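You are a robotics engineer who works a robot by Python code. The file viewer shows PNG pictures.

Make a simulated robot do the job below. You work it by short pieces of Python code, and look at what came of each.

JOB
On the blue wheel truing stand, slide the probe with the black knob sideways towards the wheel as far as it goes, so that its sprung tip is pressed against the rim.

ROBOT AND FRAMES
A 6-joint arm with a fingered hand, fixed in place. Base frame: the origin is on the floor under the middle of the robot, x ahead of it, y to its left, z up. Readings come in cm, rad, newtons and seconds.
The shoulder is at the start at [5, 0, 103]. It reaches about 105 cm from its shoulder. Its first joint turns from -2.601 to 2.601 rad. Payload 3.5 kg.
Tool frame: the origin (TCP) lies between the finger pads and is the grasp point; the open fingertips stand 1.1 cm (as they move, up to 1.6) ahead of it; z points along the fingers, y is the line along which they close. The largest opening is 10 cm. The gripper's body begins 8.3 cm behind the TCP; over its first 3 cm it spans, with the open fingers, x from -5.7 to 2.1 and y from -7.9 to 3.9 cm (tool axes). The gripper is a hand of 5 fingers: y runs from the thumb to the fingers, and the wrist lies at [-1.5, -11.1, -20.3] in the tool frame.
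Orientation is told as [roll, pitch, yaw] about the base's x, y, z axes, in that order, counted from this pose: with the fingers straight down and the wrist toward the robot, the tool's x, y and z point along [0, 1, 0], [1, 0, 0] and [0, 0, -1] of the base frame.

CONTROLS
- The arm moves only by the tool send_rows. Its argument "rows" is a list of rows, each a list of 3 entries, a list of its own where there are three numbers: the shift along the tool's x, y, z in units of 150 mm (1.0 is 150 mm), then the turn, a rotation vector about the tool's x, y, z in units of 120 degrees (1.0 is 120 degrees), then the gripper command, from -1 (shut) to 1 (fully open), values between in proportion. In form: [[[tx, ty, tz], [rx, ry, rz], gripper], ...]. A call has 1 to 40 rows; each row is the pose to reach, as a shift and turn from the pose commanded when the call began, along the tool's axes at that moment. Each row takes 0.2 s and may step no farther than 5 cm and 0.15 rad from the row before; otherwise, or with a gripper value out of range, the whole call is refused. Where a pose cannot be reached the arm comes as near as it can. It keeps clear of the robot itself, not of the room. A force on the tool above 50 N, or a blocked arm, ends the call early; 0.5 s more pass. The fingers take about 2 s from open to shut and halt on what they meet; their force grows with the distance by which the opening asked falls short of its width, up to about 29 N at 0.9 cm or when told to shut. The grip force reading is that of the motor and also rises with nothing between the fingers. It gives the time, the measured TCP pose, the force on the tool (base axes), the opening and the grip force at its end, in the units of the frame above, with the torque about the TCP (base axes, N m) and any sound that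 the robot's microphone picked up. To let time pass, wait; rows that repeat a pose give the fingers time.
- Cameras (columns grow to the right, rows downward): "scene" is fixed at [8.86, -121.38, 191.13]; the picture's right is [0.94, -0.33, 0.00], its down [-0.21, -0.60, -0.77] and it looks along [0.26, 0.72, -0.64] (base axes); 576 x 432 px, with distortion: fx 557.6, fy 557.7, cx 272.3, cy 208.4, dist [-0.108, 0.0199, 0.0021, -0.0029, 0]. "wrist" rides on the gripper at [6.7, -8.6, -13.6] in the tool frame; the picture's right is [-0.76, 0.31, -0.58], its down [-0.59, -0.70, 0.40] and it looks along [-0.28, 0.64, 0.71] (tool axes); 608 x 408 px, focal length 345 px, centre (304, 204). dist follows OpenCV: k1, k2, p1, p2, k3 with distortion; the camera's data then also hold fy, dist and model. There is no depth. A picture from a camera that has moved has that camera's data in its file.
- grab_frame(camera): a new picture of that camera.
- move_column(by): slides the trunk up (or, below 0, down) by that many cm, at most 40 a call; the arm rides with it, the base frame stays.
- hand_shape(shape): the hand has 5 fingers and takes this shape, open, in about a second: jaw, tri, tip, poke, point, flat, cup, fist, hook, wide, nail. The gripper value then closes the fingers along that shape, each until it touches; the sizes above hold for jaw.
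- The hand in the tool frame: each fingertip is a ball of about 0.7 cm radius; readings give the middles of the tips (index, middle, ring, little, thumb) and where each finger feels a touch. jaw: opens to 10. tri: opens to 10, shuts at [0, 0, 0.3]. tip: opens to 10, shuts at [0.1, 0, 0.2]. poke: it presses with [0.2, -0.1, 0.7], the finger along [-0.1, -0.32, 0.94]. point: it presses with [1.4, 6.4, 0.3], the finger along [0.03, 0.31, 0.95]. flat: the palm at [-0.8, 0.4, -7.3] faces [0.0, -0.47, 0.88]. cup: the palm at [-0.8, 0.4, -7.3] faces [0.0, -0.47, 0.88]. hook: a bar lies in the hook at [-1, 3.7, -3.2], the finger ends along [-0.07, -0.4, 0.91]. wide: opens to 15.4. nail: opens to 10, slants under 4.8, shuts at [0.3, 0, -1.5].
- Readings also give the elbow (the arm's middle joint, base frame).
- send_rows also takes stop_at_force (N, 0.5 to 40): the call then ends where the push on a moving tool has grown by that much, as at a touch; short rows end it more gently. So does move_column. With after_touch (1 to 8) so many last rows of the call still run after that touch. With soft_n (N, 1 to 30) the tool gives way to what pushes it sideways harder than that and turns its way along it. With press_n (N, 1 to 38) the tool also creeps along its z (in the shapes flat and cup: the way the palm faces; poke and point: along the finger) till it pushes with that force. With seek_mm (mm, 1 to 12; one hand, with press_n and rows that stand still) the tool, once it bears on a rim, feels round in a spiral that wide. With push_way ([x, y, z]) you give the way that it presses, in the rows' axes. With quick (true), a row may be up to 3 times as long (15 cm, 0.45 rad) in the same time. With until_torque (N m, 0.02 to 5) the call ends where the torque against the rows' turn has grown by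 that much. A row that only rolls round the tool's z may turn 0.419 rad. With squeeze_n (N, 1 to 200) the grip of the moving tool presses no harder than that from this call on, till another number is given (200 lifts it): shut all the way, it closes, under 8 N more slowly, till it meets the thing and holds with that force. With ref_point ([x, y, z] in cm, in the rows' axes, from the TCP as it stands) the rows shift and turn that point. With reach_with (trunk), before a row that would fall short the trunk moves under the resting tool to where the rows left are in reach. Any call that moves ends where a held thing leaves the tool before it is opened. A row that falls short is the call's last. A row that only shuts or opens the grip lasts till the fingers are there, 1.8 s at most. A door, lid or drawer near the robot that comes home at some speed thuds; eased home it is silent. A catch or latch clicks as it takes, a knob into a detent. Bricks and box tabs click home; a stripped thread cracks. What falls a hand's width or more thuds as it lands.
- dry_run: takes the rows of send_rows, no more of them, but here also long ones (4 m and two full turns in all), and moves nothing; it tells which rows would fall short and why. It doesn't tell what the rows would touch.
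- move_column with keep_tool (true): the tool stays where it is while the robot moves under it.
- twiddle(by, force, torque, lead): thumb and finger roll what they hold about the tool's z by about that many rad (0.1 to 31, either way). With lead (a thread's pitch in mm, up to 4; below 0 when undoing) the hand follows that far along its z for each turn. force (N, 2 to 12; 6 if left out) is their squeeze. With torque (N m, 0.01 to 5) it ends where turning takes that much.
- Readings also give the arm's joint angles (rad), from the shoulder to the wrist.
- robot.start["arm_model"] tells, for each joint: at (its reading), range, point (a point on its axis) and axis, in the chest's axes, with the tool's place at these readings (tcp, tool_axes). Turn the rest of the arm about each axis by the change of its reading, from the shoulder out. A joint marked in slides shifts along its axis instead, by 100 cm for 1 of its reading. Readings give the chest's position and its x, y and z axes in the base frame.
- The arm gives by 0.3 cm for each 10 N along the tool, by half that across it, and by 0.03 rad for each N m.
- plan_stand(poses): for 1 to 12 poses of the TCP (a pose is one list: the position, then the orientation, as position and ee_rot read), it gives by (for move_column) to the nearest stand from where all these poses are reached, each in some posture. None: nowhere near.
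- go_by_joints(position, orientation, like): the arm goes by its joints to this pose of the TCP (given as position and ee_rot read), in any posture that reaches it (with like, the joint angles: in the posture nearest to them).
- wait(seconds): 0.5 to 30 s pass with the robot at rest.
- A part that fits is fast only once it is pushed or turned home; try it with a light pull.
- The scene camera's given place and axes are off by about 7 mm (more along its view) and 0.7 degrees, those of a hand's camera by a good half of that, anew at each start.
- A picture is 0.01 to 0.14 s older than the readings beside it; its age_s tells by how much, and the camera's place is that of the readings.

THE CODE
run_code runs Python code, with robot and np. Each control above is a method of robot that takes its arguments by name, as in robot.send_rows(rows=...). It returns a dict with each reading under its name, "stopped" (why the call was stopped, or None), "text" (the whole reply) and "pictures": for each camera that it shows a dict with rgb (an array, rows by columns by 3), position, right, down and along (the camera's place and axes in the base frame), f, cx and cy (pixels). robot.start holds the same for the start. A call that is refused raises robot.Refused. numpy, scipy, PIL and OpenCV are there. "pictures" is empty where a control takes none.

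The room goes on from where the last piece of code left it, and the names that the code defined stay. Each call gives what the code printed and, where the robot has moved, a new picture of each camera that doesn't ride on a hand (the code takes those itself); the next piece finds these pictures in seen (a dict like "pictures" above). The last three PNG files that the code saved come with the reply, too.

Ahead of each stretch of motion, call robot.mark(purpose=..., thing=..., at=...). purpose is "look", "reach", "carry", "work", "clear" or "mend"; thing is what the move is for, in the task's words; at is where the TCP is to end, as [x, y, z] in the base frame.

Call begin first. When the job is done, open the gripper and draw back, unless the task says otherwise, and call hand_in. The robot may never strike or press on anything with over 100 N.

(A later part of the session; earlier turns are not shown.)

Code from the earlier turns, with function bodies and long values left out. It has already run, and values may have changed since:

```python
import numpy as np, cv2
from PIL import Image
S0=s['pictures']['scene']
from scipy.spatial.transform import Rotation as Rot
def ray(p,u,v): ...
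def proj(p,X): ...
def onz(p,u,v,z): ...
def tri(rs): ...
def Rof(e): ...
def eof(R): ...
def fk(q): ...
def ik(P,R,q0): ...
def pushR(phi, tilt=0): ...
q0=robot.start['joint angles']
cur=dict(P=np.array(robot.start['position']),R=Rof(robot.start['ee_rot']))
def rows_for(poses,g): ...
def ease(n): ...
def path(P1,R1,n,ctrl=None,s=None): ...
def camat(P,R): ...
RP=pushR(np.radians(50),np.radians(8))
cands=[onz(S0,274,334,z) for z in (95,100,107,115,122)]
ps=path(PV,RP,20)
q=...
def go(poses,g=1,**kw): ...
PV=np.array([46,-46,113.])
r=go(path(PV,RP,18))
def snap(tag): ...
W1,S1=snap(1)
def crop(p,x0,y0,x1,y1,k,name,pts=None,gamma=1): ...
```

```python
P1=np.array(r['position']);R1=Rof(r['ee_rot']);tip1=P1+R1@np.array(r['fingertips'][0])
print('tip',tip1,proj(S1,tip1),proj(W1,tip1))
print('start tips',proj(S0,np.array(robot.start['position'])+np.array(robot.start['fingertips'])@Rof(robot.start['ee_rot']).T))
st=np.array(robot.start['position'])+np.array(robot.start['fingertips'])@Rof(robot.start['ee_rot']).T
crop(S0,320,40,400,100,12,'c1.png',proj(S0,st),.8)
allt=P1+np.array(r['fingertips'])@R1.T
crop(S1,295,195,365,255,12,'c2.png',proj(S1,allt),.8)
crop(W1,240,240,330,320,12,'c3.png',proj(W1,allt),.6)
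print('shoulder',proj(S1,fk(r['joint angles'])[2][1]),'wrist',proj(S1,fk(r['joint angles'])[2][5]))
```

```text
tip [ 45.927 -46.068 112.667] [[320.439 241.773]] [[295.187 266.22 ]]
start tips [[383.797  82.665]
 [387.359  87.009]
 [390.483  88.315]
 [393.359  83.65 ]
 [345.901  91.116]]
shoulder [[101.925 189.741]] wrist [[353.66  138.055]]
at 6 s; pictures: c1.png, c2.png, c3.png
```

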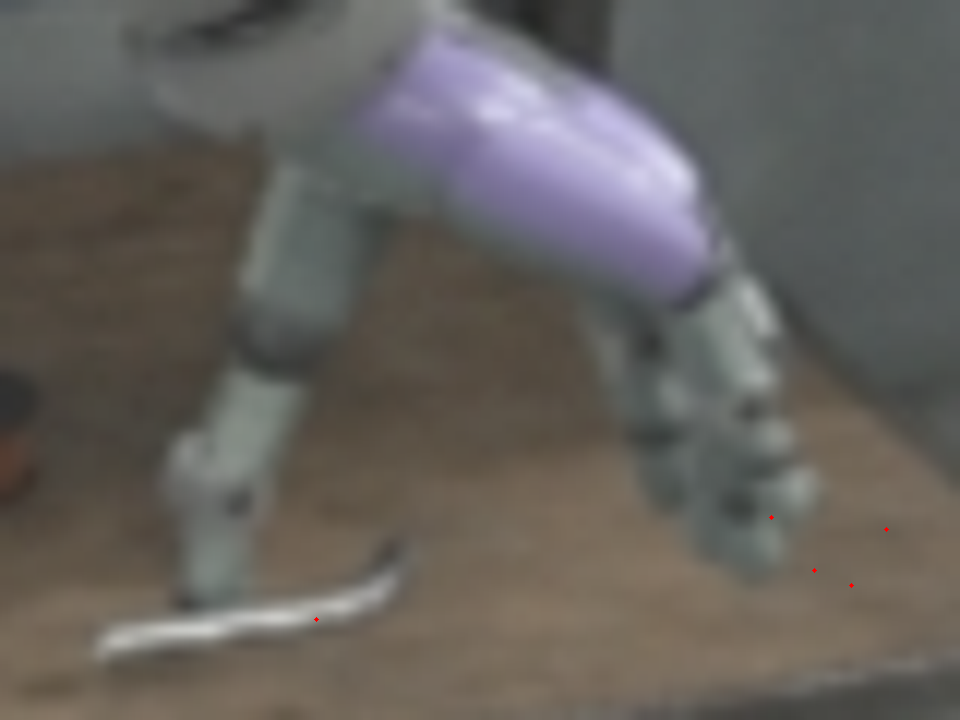

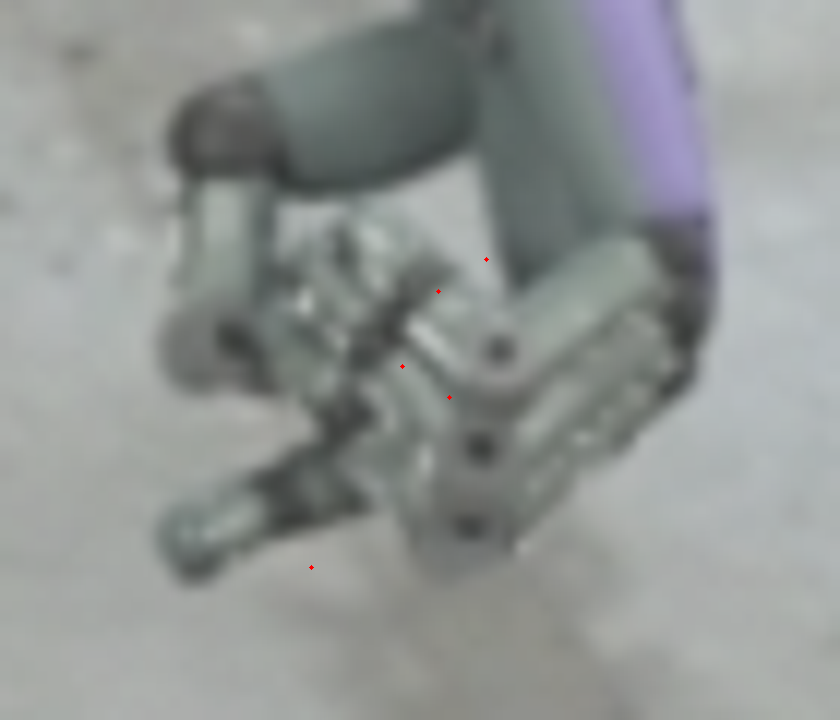

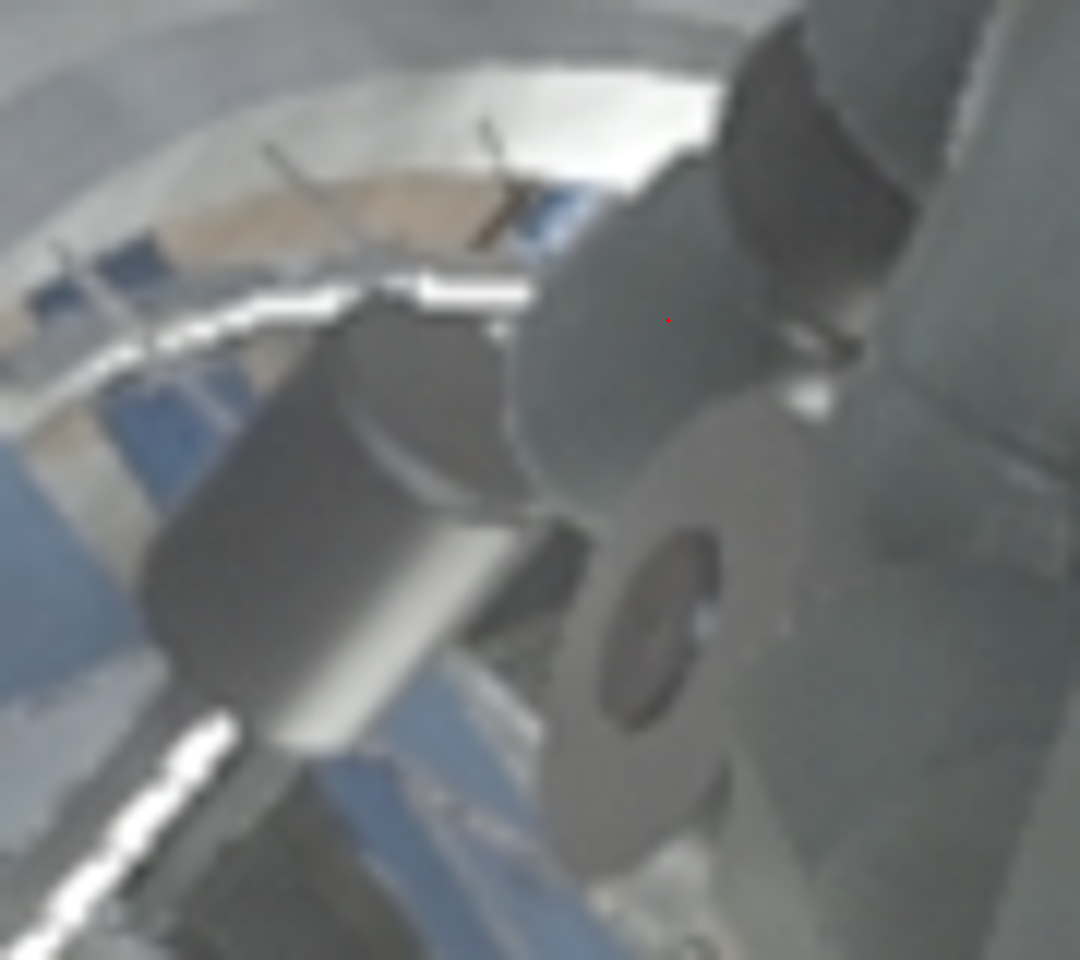

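```python
ds=np.array([9.1,2.2])
for dw in ([0,0],[2.5,-3.3]):
    dw=np.array(dw)
    e=tri([ray(S1,*(np.array([281.5,332])+ds)),ray(W1,*(np.array([277,273.3])+dw))]);print('end',e)
    b=tri([ray(S1,*(np.array([266.7,336.2])+ds)),ray(W1,*(np.array([259,294])+dw))]);print('back',b)
    t=tri([ray(S1,*(np.array([217,350.5])+ds)),ray(W1,*(np.array([220.5,340.5])+dw))]);print('tip',t)
    # base plate edges
    z=87.5
    c0=onz(W1,*(np.array([122,151])+dw),z);c1=onz(W1,*(np.array([325,170])+dw),z);c2=onz(W1,*(np.array([47,310])+dw),z)
    print(c0,c1,c2,np.degrees(np.arctan2(*(c0-c2)[[1,0]])),np.degrees(np.arctan2(*(c0-c1)[[1,0]])))
```

```text
end (array([ 33.535, -62.036, 107.147]), [0.10196221697406241, 0.10196221697407679])
back (array([ 30.412, -61.809, 107.13 ]), [0.18075765902832333, 0.18075765902832716])
tip (array([ 21.045, -61.928, 107.07 ]), [0.02098160379477186, 0.02098160379475543])
[ 34.022 -53.943  87.5  ] [  33.587 -102.71    87.5  ] [  6.277 -53.907  87.5  ] -0.0758411353162538 89.48930930698802
end (array([ 33.729, -62.131, 107.089]), [0.322544755692608, 0.3225447556926231])
back (array([ 30.59 , -61.933, 107.077]), [0.04186435084888923, 0.04186435084890012])
tip (array([ 21.197, -62.102, 107.028]), [0.25073948781390965, 0.2507394878139156])
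[ 34.481 -54.045  87.5  ] [  34.568 -102.689   87.5  ] [  6.946 -54.037  87.5  ] -0.016897889220409357 90.10263413552534
at 6 s; pictures: none, as the robot has not moved
```

```python
K=np.array([33.6,-62.05,107.1])
tt=np.array(r['fingertips'][0])
PA=K+[2.7,0,0]-RP@tt
robot.mark(purpose='reach',thing='black knob of the probe',at=PA.tolist())
r=go(path(PA,RP,12,ctrl=PA+[7,1,0.3]))
W2,S2=snap(2)
P2=np.array(r['position']);R2=Rof(r['ee_rot']);tip2=P2+R2@np.array(r['fingertips'][0]);print(tip2)
crop(S2,240,290,340,370,10,'c2.png',np.r_[proj(S2,tip2),proj(S2,K)]-ds,.8)
crop(W2,190,220,340,380,6,'c3.png',np.r_[proj(W2,tip2),proj(W2,K),proj(W2,K-[3.1,0,0]),proj(W2,K-[12.5,0,0])],.6)
```

```text
None
clock: 9.0
position: [36.1, -62.09, 107.5]
ee_rot: [-1.159, 0.52, -1.027]
contact_force: [0.5, 0.1, -0.2]
ft_torque: [0.05, -0.01, 0.01]
finger_gap: 0.0
finger_force: 0.1
shape: poke
fingertips: [[0.28, 0.24, 0.09], [-0.89, -1.23, -3.18], [-2.39, -1.74, -4.11], [-3.48, -1.58, -4.78], [0.73, -0.32, -3.9]]
joint angles: [0.836, 1.845, 0.0, 0.201, -0.908, -1.518, -0.611]
elbow: [42.59, -41.41, 118.54]
joints allow a turn about the tool's z of: [2.094, -0.349]
trunk travel left (down, up): [-52.5, 18.5]
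chest position: [-0.04, -0.05, 103.0]
chest axes: [[1.0, 0.0, -0.0004], [0.0, 1.0, 0.0006], [0.0004, -0.0006, 1.0]]
[ 36.158 -62.128 107.127]
at 9 s; pictures: scene, wrist2.png, c2.png, c3.png
```

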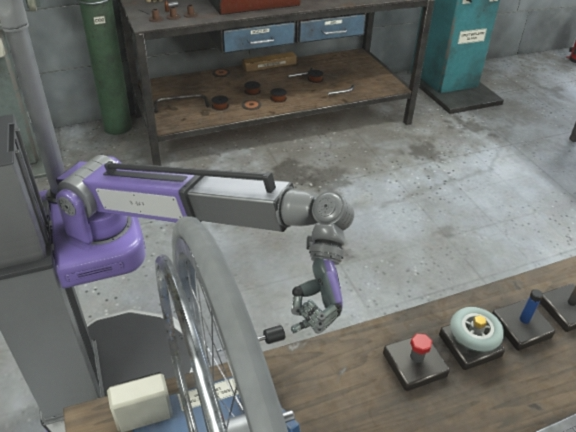

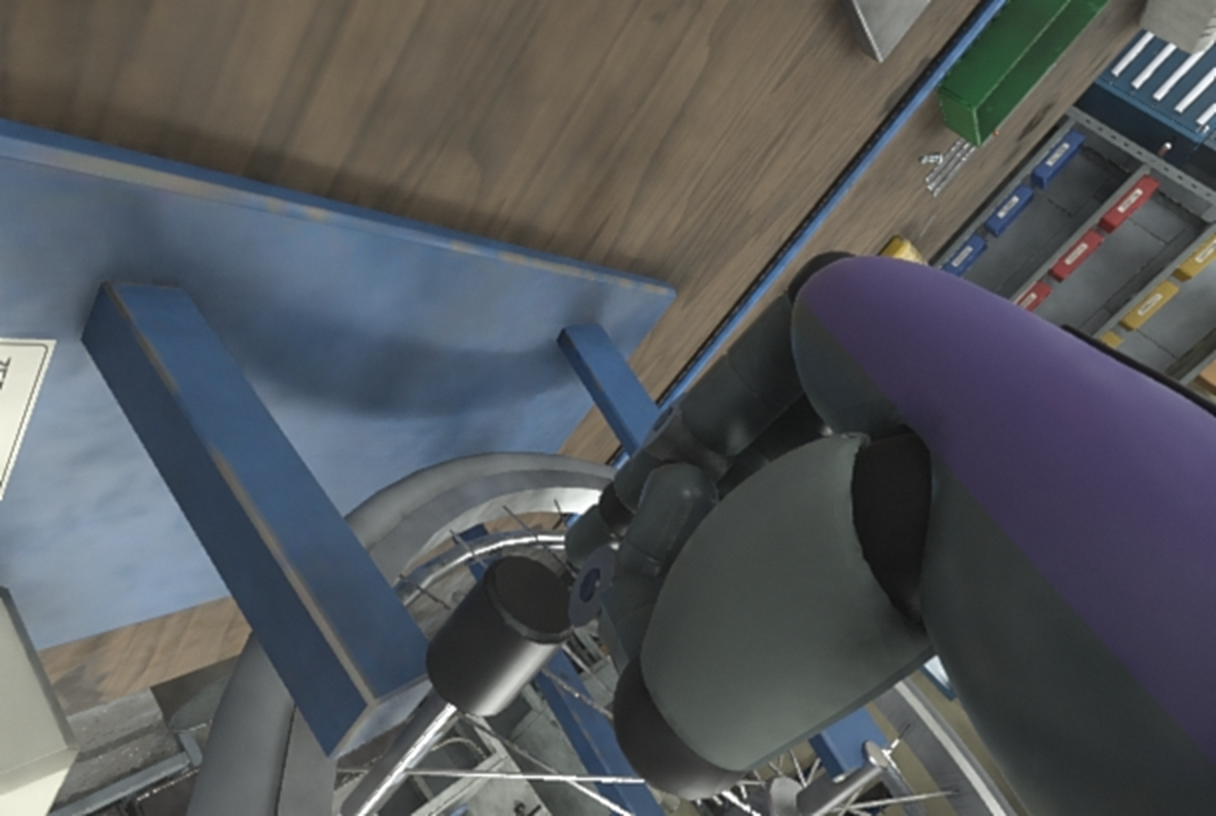

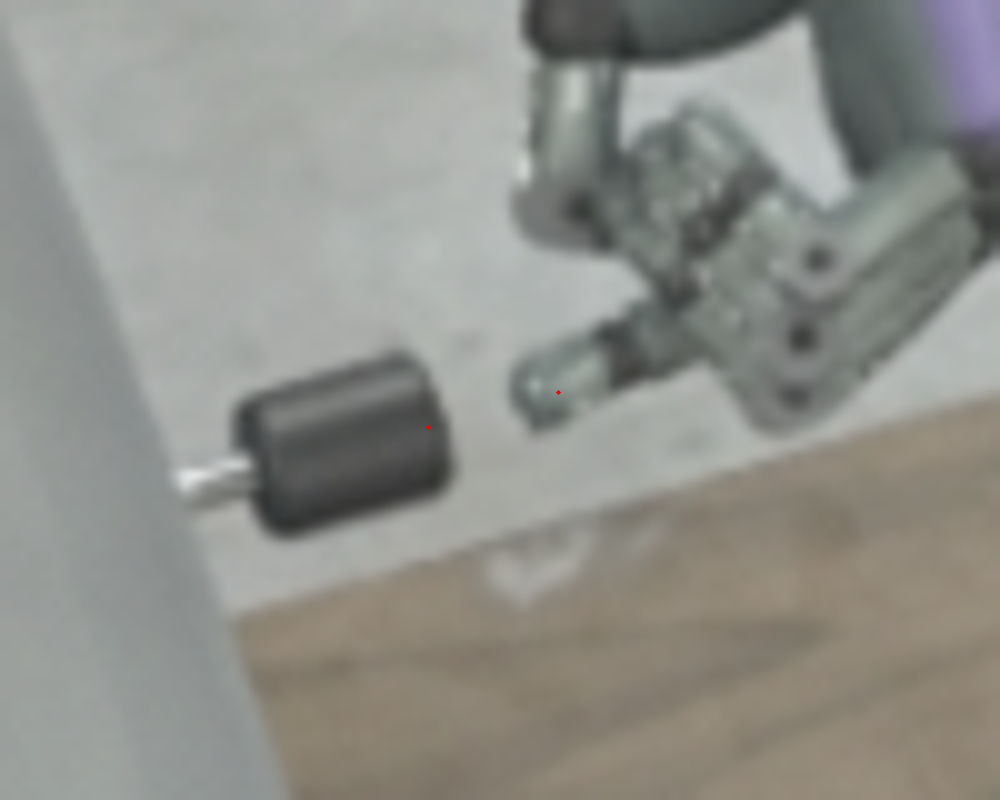

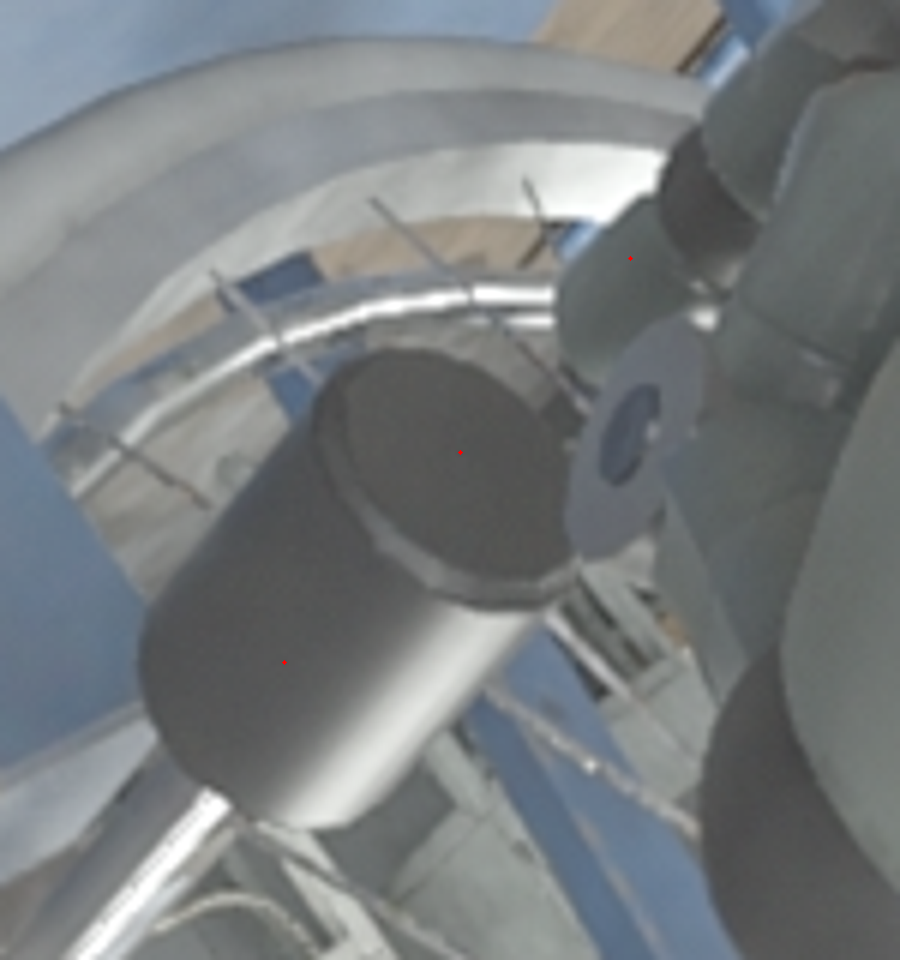

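```python
Pst=cur['P'].copy()
ps=[(Pst+[-0.3*i,0,0],RP) for i in range(1,28)]
robot.mark(purpose='work',thing='probe with the black knob',at=(Pst+[-5.5,0,0]).tolist())
r=go(ps,stop_at_force=12)
W3,S3=snap(3)
P3=np.array(r['position']);R3=Rof(r['ee_rot']);tip3=P3+R3@np.array(r['fingertips'][0]);print(tip3)
crop(S3,190,290,330,390,8,'c2.png',None,.8)
crop(W3,170,220,340,408,5,'c3.png',None,.6)
```

```text
stopped in row 16: the force on the tool changed by as much as was asked; the commanded pose now lies on the row's line, as far along as the tool got
clock: 12.8
position: [32.52, -62.07, 107.56]
ee_rot: [-1.159, 0.52, -1.027]
contact_force: [5.6, -1.3, -0.6]
ft_torque: [0.01, -0.03, 0.02]
finger_gap: 0.0
finger_force: 0.0
shape: poke
fingertips: [[0.28, 0.24, 0.09], [-0.89, -1.23, -3.18], [-2.39, -1.74, -4.11], [-3.48, -1.58, -4.78], [0.73, -0.32, -3.9]]
touch: [[-0.03, 0.26, 0.6], -, -, -, -]
joint angles: [0.88, 1.855, 0.0, 0.176, -0.894, -1.491, -0.646]
elbow: [38.91, -41.22, 118.82]
joints allow a turn about the tool's z of: [2.094, -0.349]
trunk travel left (down, up): [-52.5, 18.5]
chest position: [0.0, -0.06, 103.0]
chest axes: [[1.0, -0.0005, -0.0009], [0.0005, 1.0, 0.0006], [0.0009, -0.0006, 1.0]]
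stopped in row 16: the force on the tool changed by as much as was asked; the commanded pose now lies on the row's line, as far along as the tool got
[ 32.578 -62.108 107.187]
at 13 s; pictures: scene, wrist3.png, c2.png, c3.png
```

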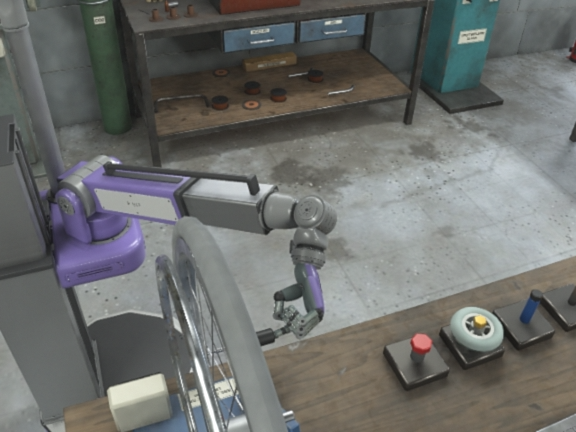

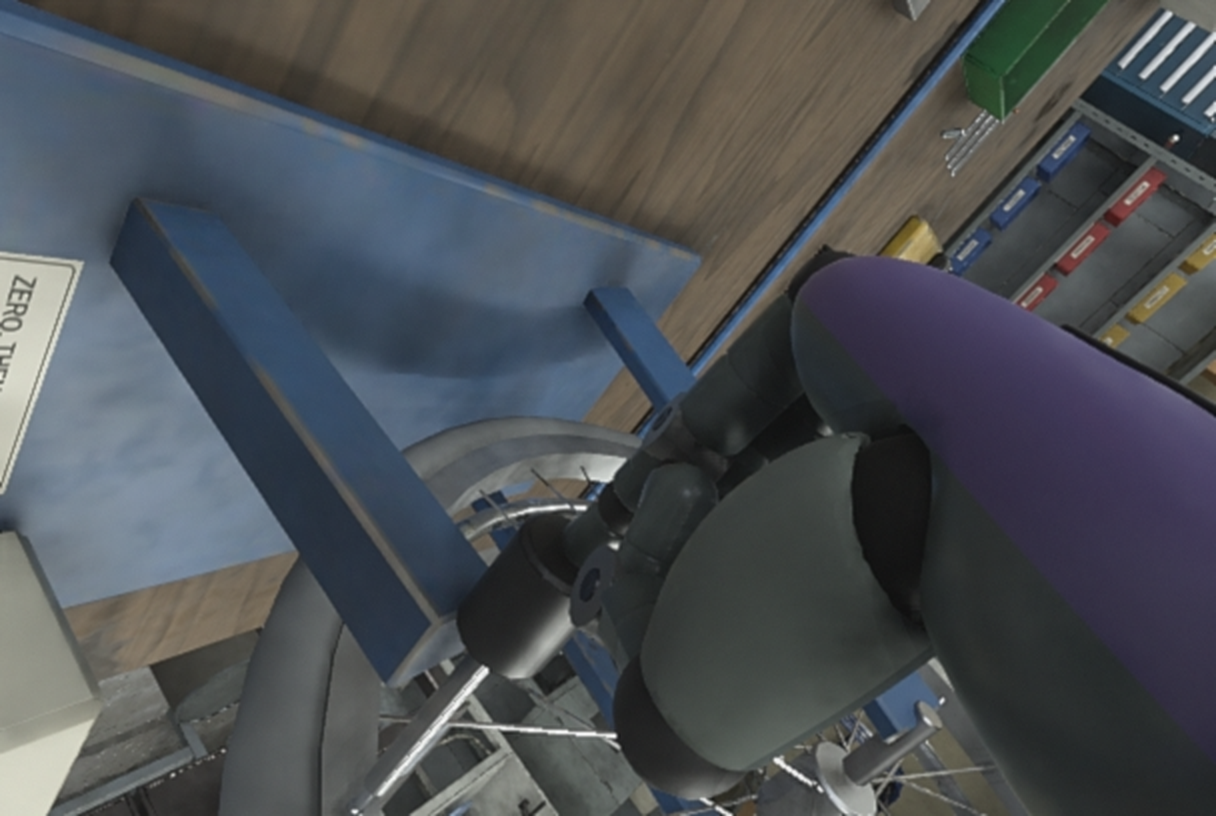

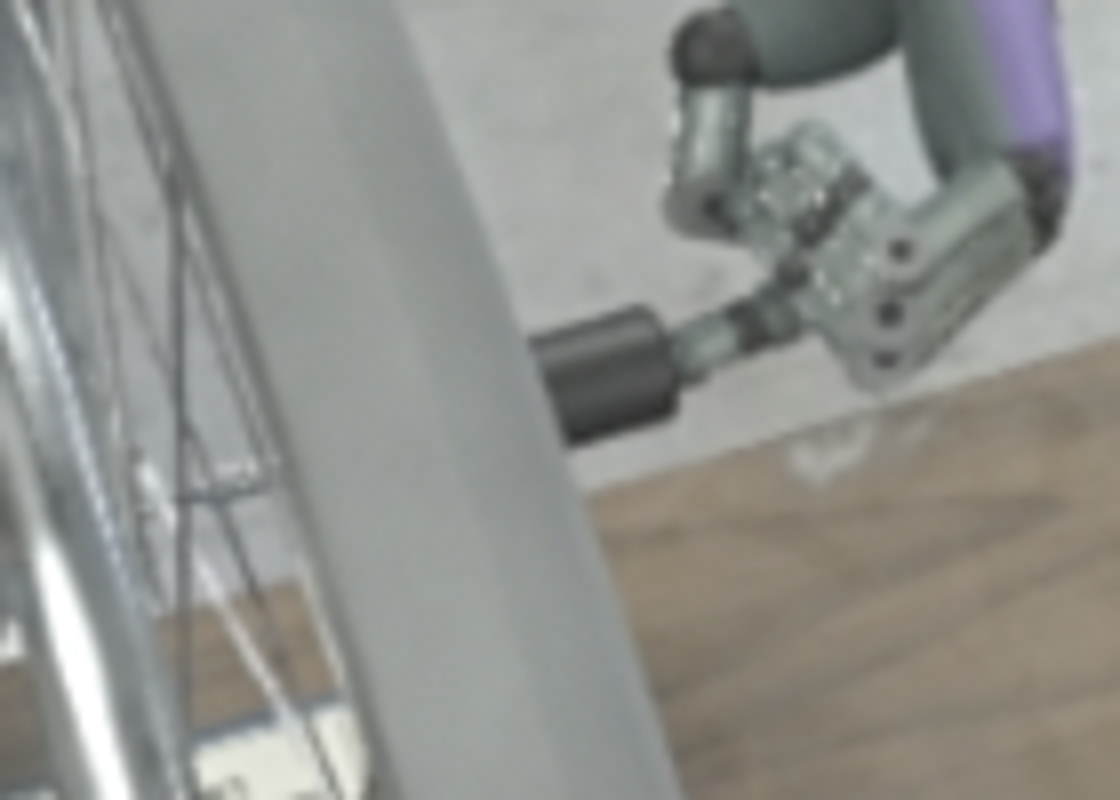

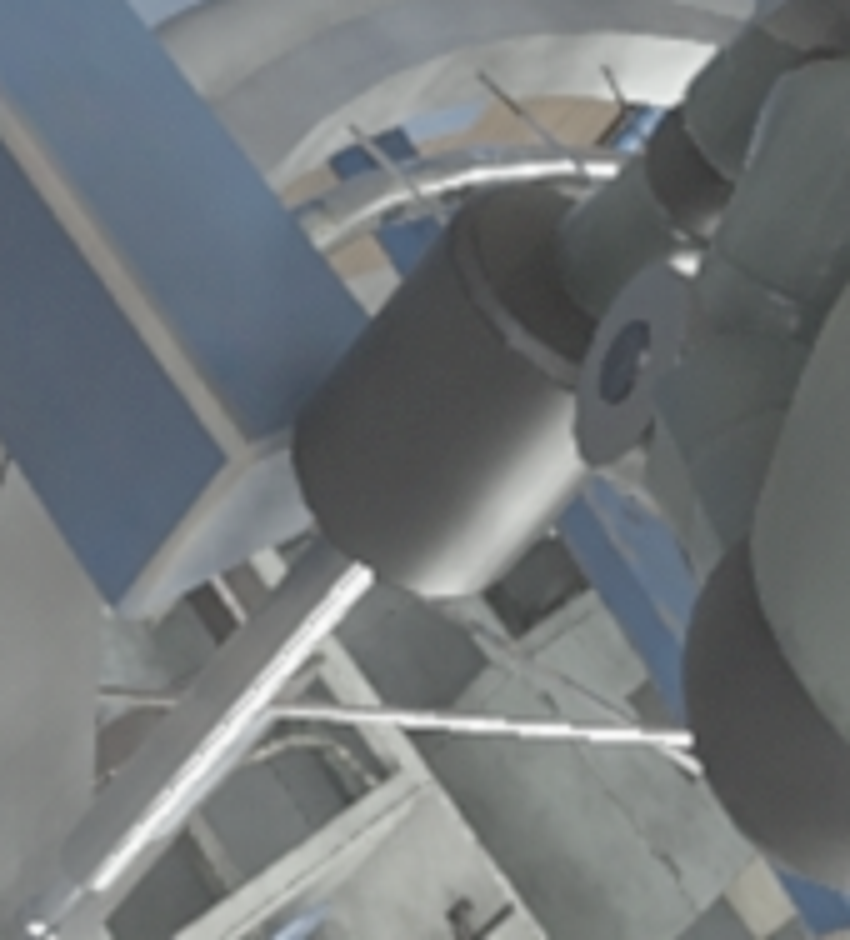

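```python
crop(W3,140,340,250,408,10,'c1.png',None,.8)
Ss=[robot.grab_frame(camera='scene')['pictures']['scene'] for i in range(6)]
Sm=dict(Ss[0]);Sm['rgb']=np.mean([s['rgb'] for s in Ss],0)
Sb=dict(S0);Sb['rgb']=np.mean([s['rgb'] for s in (S0,S1,S2)],0)
crop(Sm,190,330,240,370,20,'c2.png');crop(Sb,190,330,240,370,20,'c3.png')
def onaxis(p,u,v,off=(0,0)):
    o,d=ray(p,u+off[0],v+off[1]);return tri([(o,d),(K,np.array([1.,0,0]))])
print('knob end now',onaxis(S3,273.3,334.5,ds))
print('rod end',onaxis(W3,187,395),'tip',onaxis(W3,177,406))
print('rod end before',onaxis(W1,222,339),onaxis(W2,178,407))
# post top corner
print('post',tri([ray(W1,237,300.5),ray(W2,187,350),ray(W3,217,311)]),tri([ray(W1,225.5,316),ray(W2,165,378),ray(W3,193,343)]))
```

```text
knob end now (array([ 31.823, -62.021, 107.12 ]), [0.03507812259311874, 0.035078122593110224])
rod end (array([ 20.566, -62.058, 107.128]), [0.028805074355214687, 0.02880507435517892]) tip (array([ 19.18 , -62.053, 107.111]), [0.011795567721931167, 0.011795567721903504])
rod end before (array([ 21.305, -62.043, 107.079]), [0.021600727334101098, 0.021600727334091612]) (array([ 22.427, -62.086, 107.233]), [0.137927303107219, 0.13792730310724635])
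post (array([ 28.653, -60.142, 106.162]), [0.03902257499962221, 0.06850715677780804, 0.09304918408959341]) (array([ 26.032, -60.046, 106.231]), [0.06571624811579424, 0.040027577984665656, 0.1052619077819752])
at 13 s; pictures: c1.png, c2.png, c3.png
```

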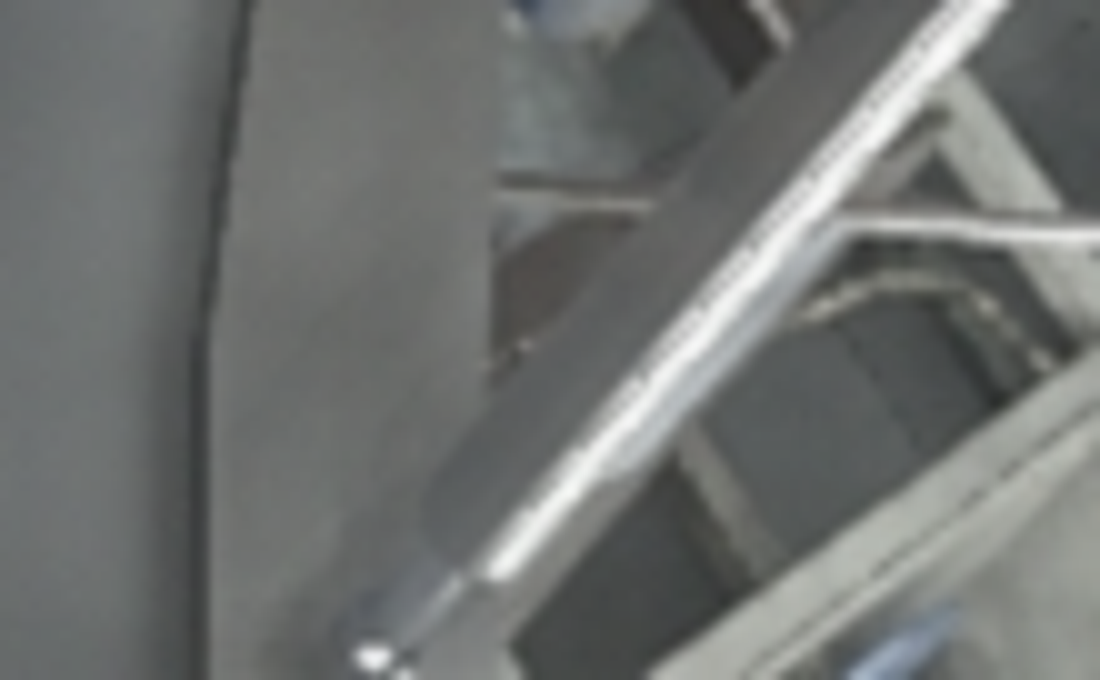

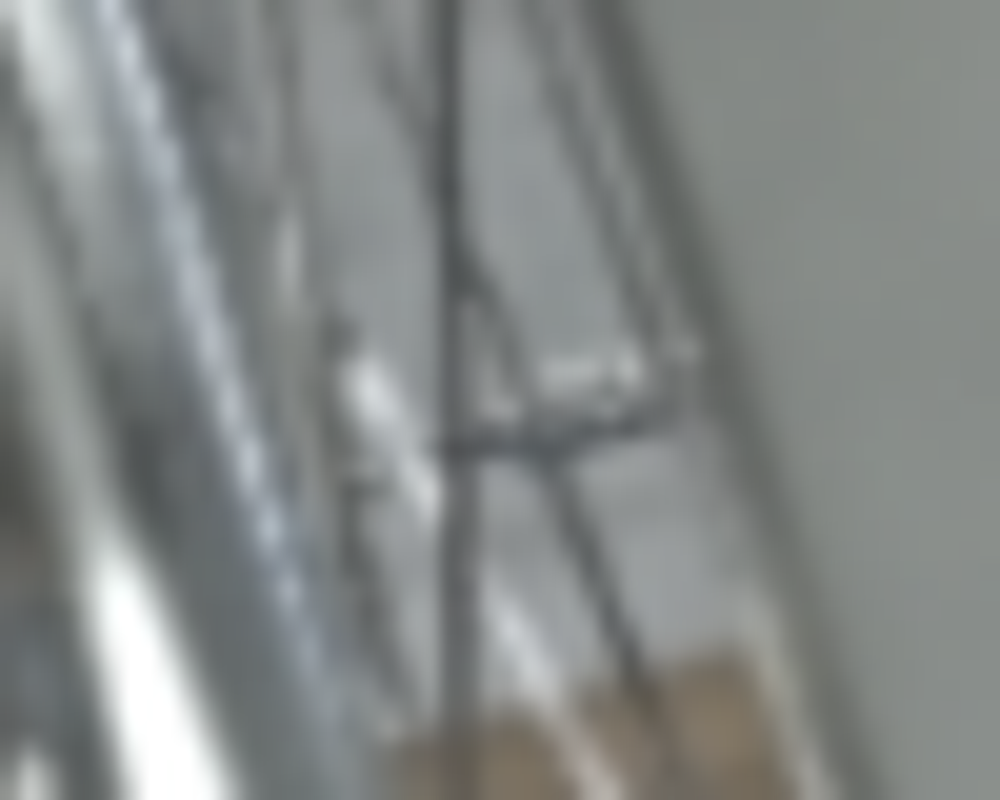

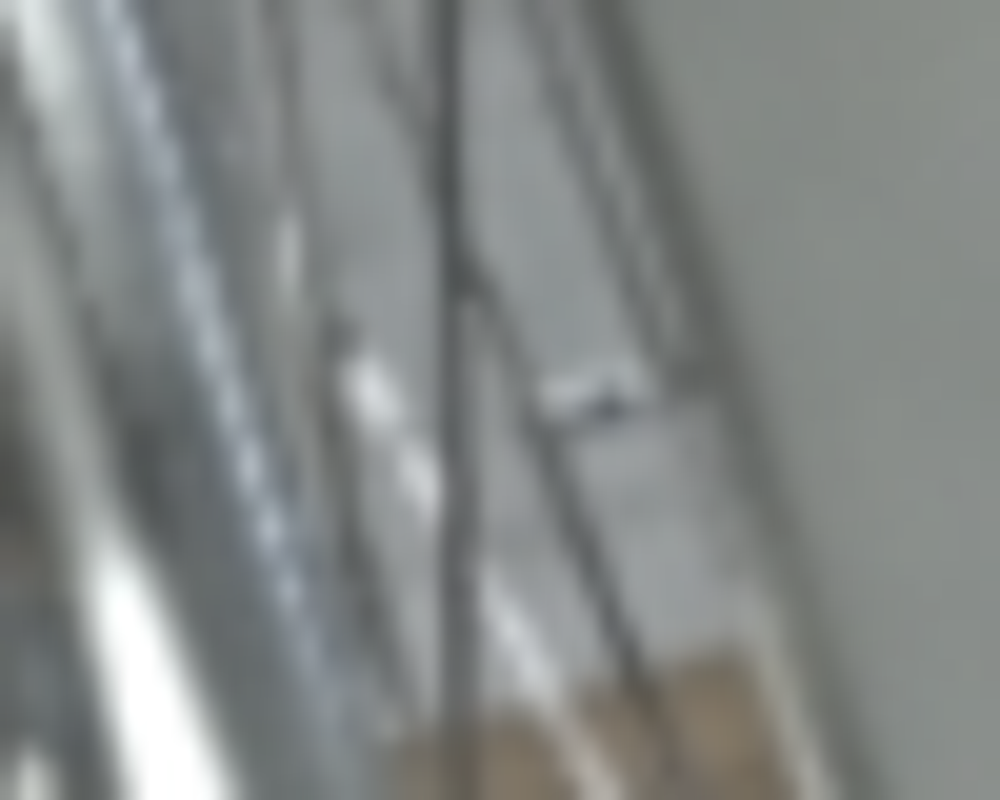

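```python
cur['R']=RP.copy()
Pst=cur['P'].copy()
robot.mark(purpose='work',thing='probe with the black knob',at=(Pst+[-0.3,0,0]).tolist())
r=go([(Pst+[-0.1*i,0,0],RP) for i in range(1,13)],stop_at_force=13)
W4,S4=snap(4)
P4=np.array(r['position']);R4=Rof(r['ee_rot']);tip4=P4+R4@np.array(r['fingertips'][0]);print(tip4)
Ss=[robot.grab_frame(camera='scene')['pictures']['scene'] for i in range(6)]
Sm2=dict(Ss[0]);Sm2['rgb']=np.mean([s['rgb'] for s in Ss],0)
a=np.concatenate([Sm['rgb'][315:365,195:305],Sm2['rgb'][315:365,195:305]],0).astype(np.uint8)
Image.fromarray(a).resize((1100,1000),Image.BICUBIC).save('c2.png')
a=np.concatenate([W3['rgb'][250:408,160:300],W4['rgb'][250:408,160:300]],1)
Image.fromarray((255*(a/255.)**.7).astype(np.uint8)).resize((1400,790),Image.BICUBIC).save('c3.png')
```

```text
stopped in row 9: the force on the tool changed by as much as was asked; the commanded pose now lies on the row's line, as far along as the tool got
clock: 15.1
position: [32.4, -62.15, 107.44]
ee_rot: [-1.157, 0.521, -1.017]
contact_force: [5.2, -1.8, -1.0]
ft_torque: [-0.01, 0.0, 0.04]
finger_gap: 0.0
finger_force: 0.0
shape: poke
fingertips: [[0.28, 0.24, 0.09], [-0.89, -1.23, -3.18], [-2.39, -1.74, -4.11], [-3.48, -1.58, -4.78], [0.73, -0.32, -3.9]]
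touch: [[-0.17, 0.23, 0.55], -, -, -, -]
joint angles: [0.88, 1.855, 0.0, 0.175, -0.888, -1.485, -0.648]
elbow: [38.93, -40.79, 118.98]
joints allow a turn about the tool's z of: [2.094, -0.349]
trunk travel left (down, up): [-52.5, 18.5]
chest position: [0.11, -0.1, 102.94]
chest axes: [[1.0, -0.0006, -0.0011], [0.0006, 1.0, 0.0009], [0.0011, -0.0009, 1.0]]
stopped in row 9: the force on the tool changed by as much as was asked; the commanded pose now lies on the row's line, as far along as the tool got
[ 32.459 -62.187 107.067]
at 15 s; pictures: scene, wrist4.png, c2.png, c3.png
```

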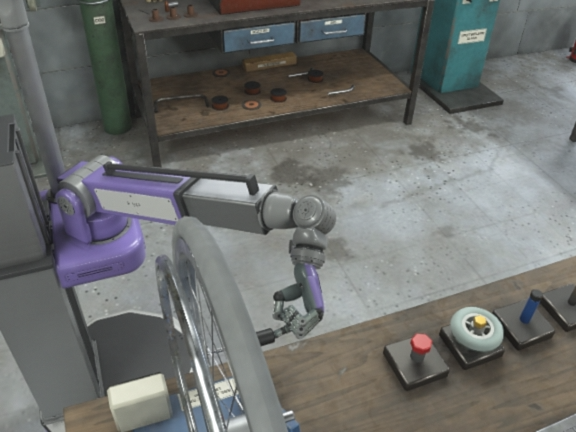

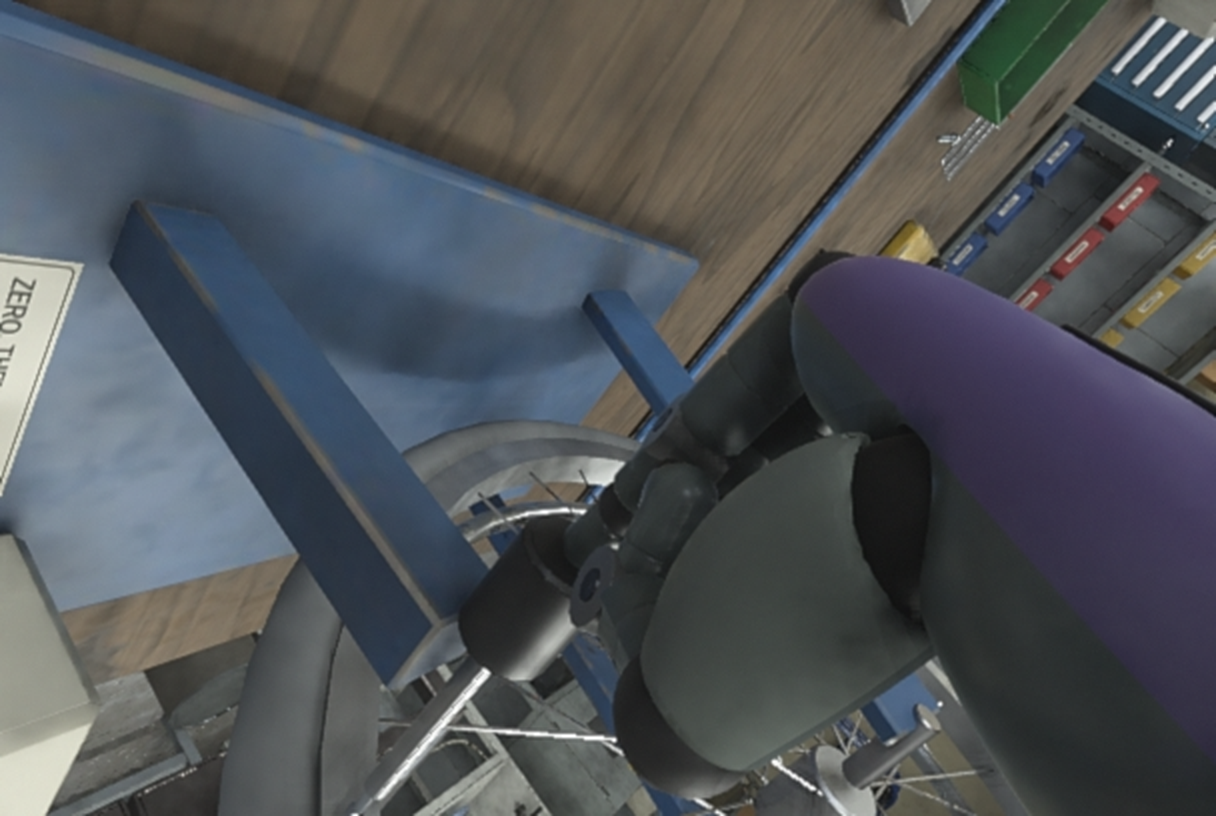

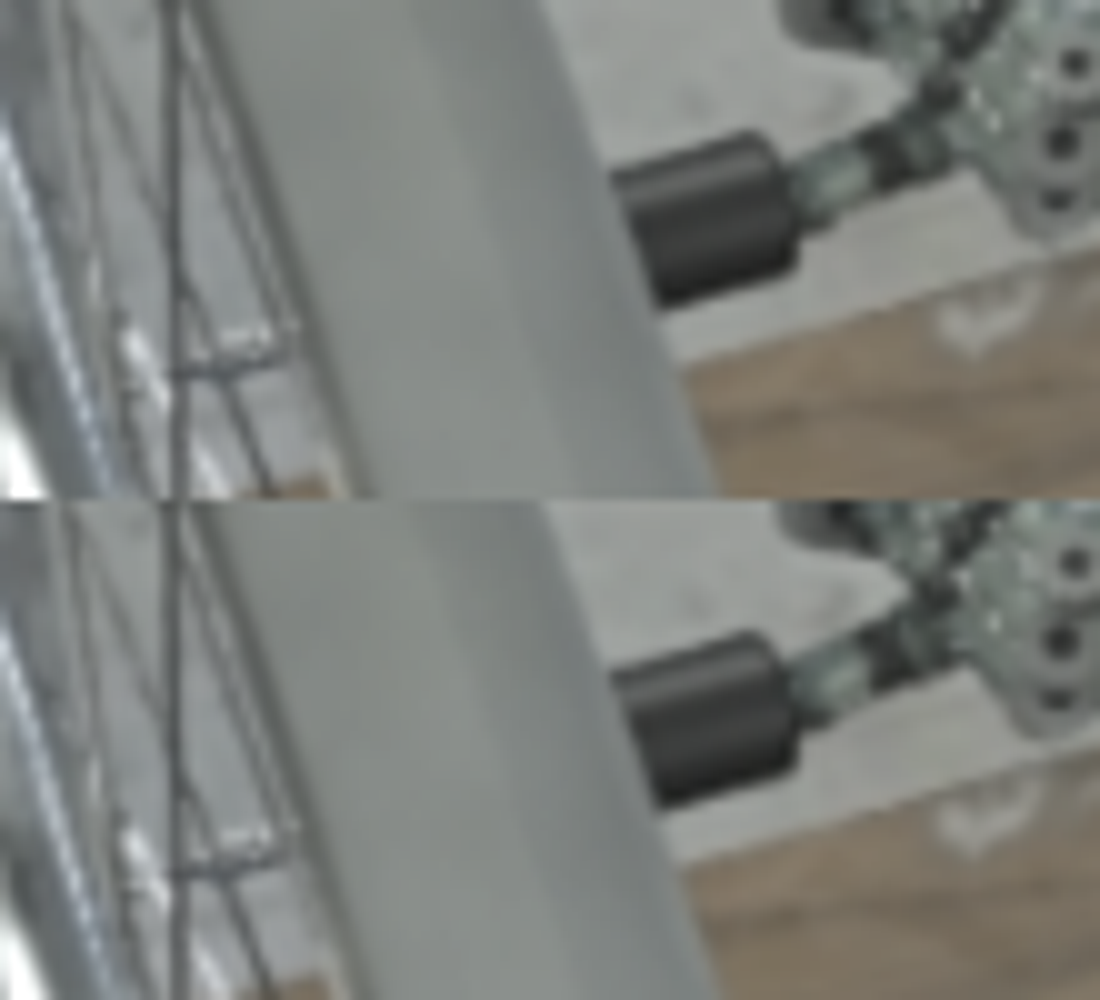

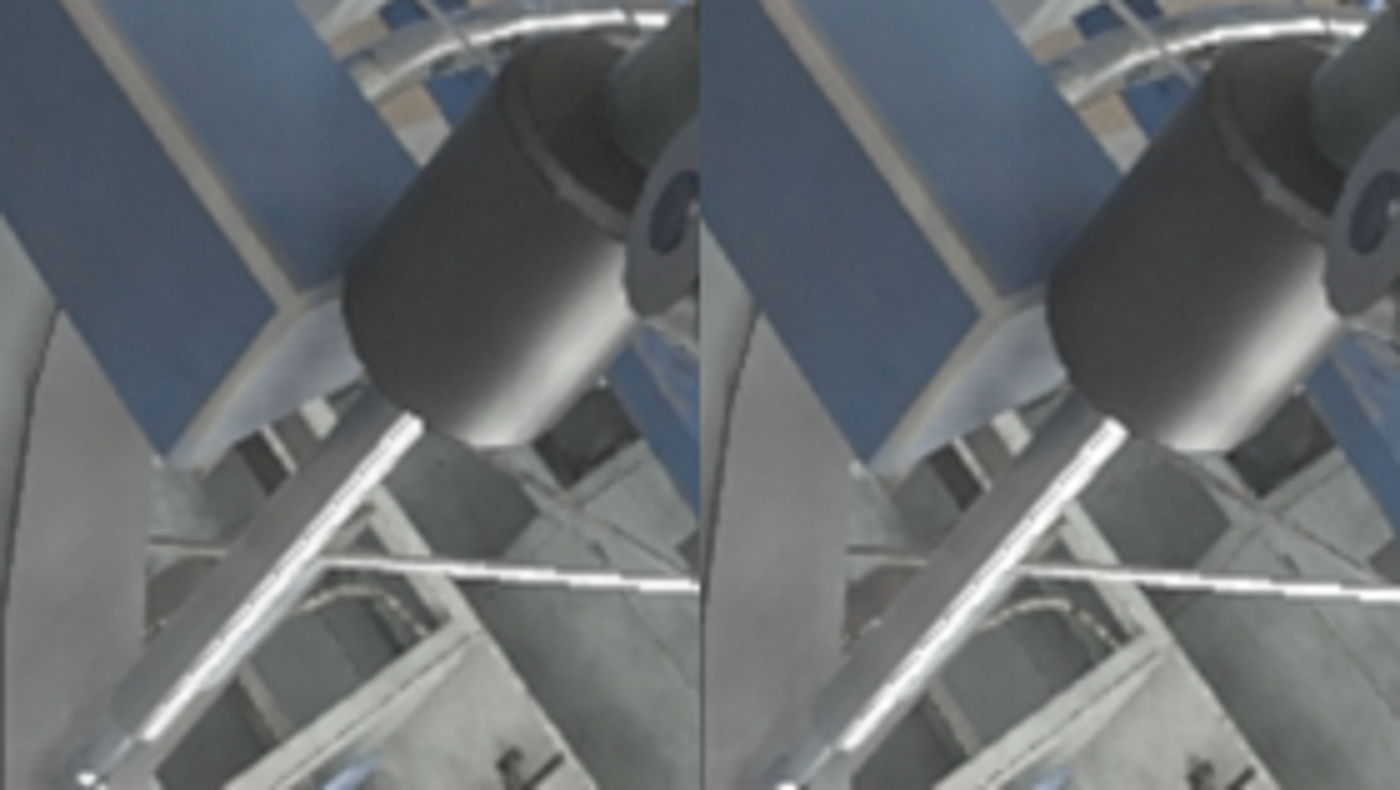

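```python
cur['R']=RP.copy()
PB=np.array([45,-51,111.])
robot.mark(purpose='clear',thing='probe with the black knob',at=PB.tolist())
r=go(path(PB,RP,11,ctrl=cur['P']+[9,0,0]))
W5,S5=snap(5)
Ss=[robot.grab_frame(camera='scene')['pictures']['scene'] for i in range(6)]
Sm3=np.mean([s['rgb'] for s in Ss],0)
a=np.concatenate([Sb['rgb'][315:365,195:305],Sm2['rgb'][315:365,195:305],Sm3[315:365,195:305]],0).astype(np.uint8)
Image.fromarray(a).resize((880,1200),Image.BICUBIC).save('c2.png')
c=proj(W5,K-[8,0,0])[0].astype(int);print(c)
crop(W5,c[0]-60,c[1]-70,c[0]+70,min(408,c[1]+60),8,'c3.png',None,.7)
```

```text
None
clock: 17.8
position: [44.74, -50.91, 111.04]
ee_rot: [-1.156, 0.521, -1.025]
contact_force: [-0.3, 0.8, 0.1]
ft_torque: [0.0, 0.0, 0.02]
finger_gap: 0.0
finger_force: 0.0
shape: poke
fingertips: [[0.28, 0.24, 0.09], [-0.89, -1.23, -3.18], [-2.39, -1.74, -4.11], [-3.48, -1.58, -4.78], [0.65, -0.27, -3.93]]
joint angles: [0.618, 1.899, 0.0, 0.201, -0.967, -1.716, -0.529]
elbow: [49.9, -31.39, 121.82]
joints allow a turn about the tool's z of: [1.745, -0.349]
trunk travel left (down, up): [-52.5, 18.5]
chest position: [0.09, -0.1, 102.92]
chest axes: [[1.0, 0.0, -0.0006], [0.0, 1.0, 0.0003], [0.0006, -0.0003, 1.0]]
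[226 344]
at 18 s; pictures: scene, wrist5.png, c2.png, c3.png
```

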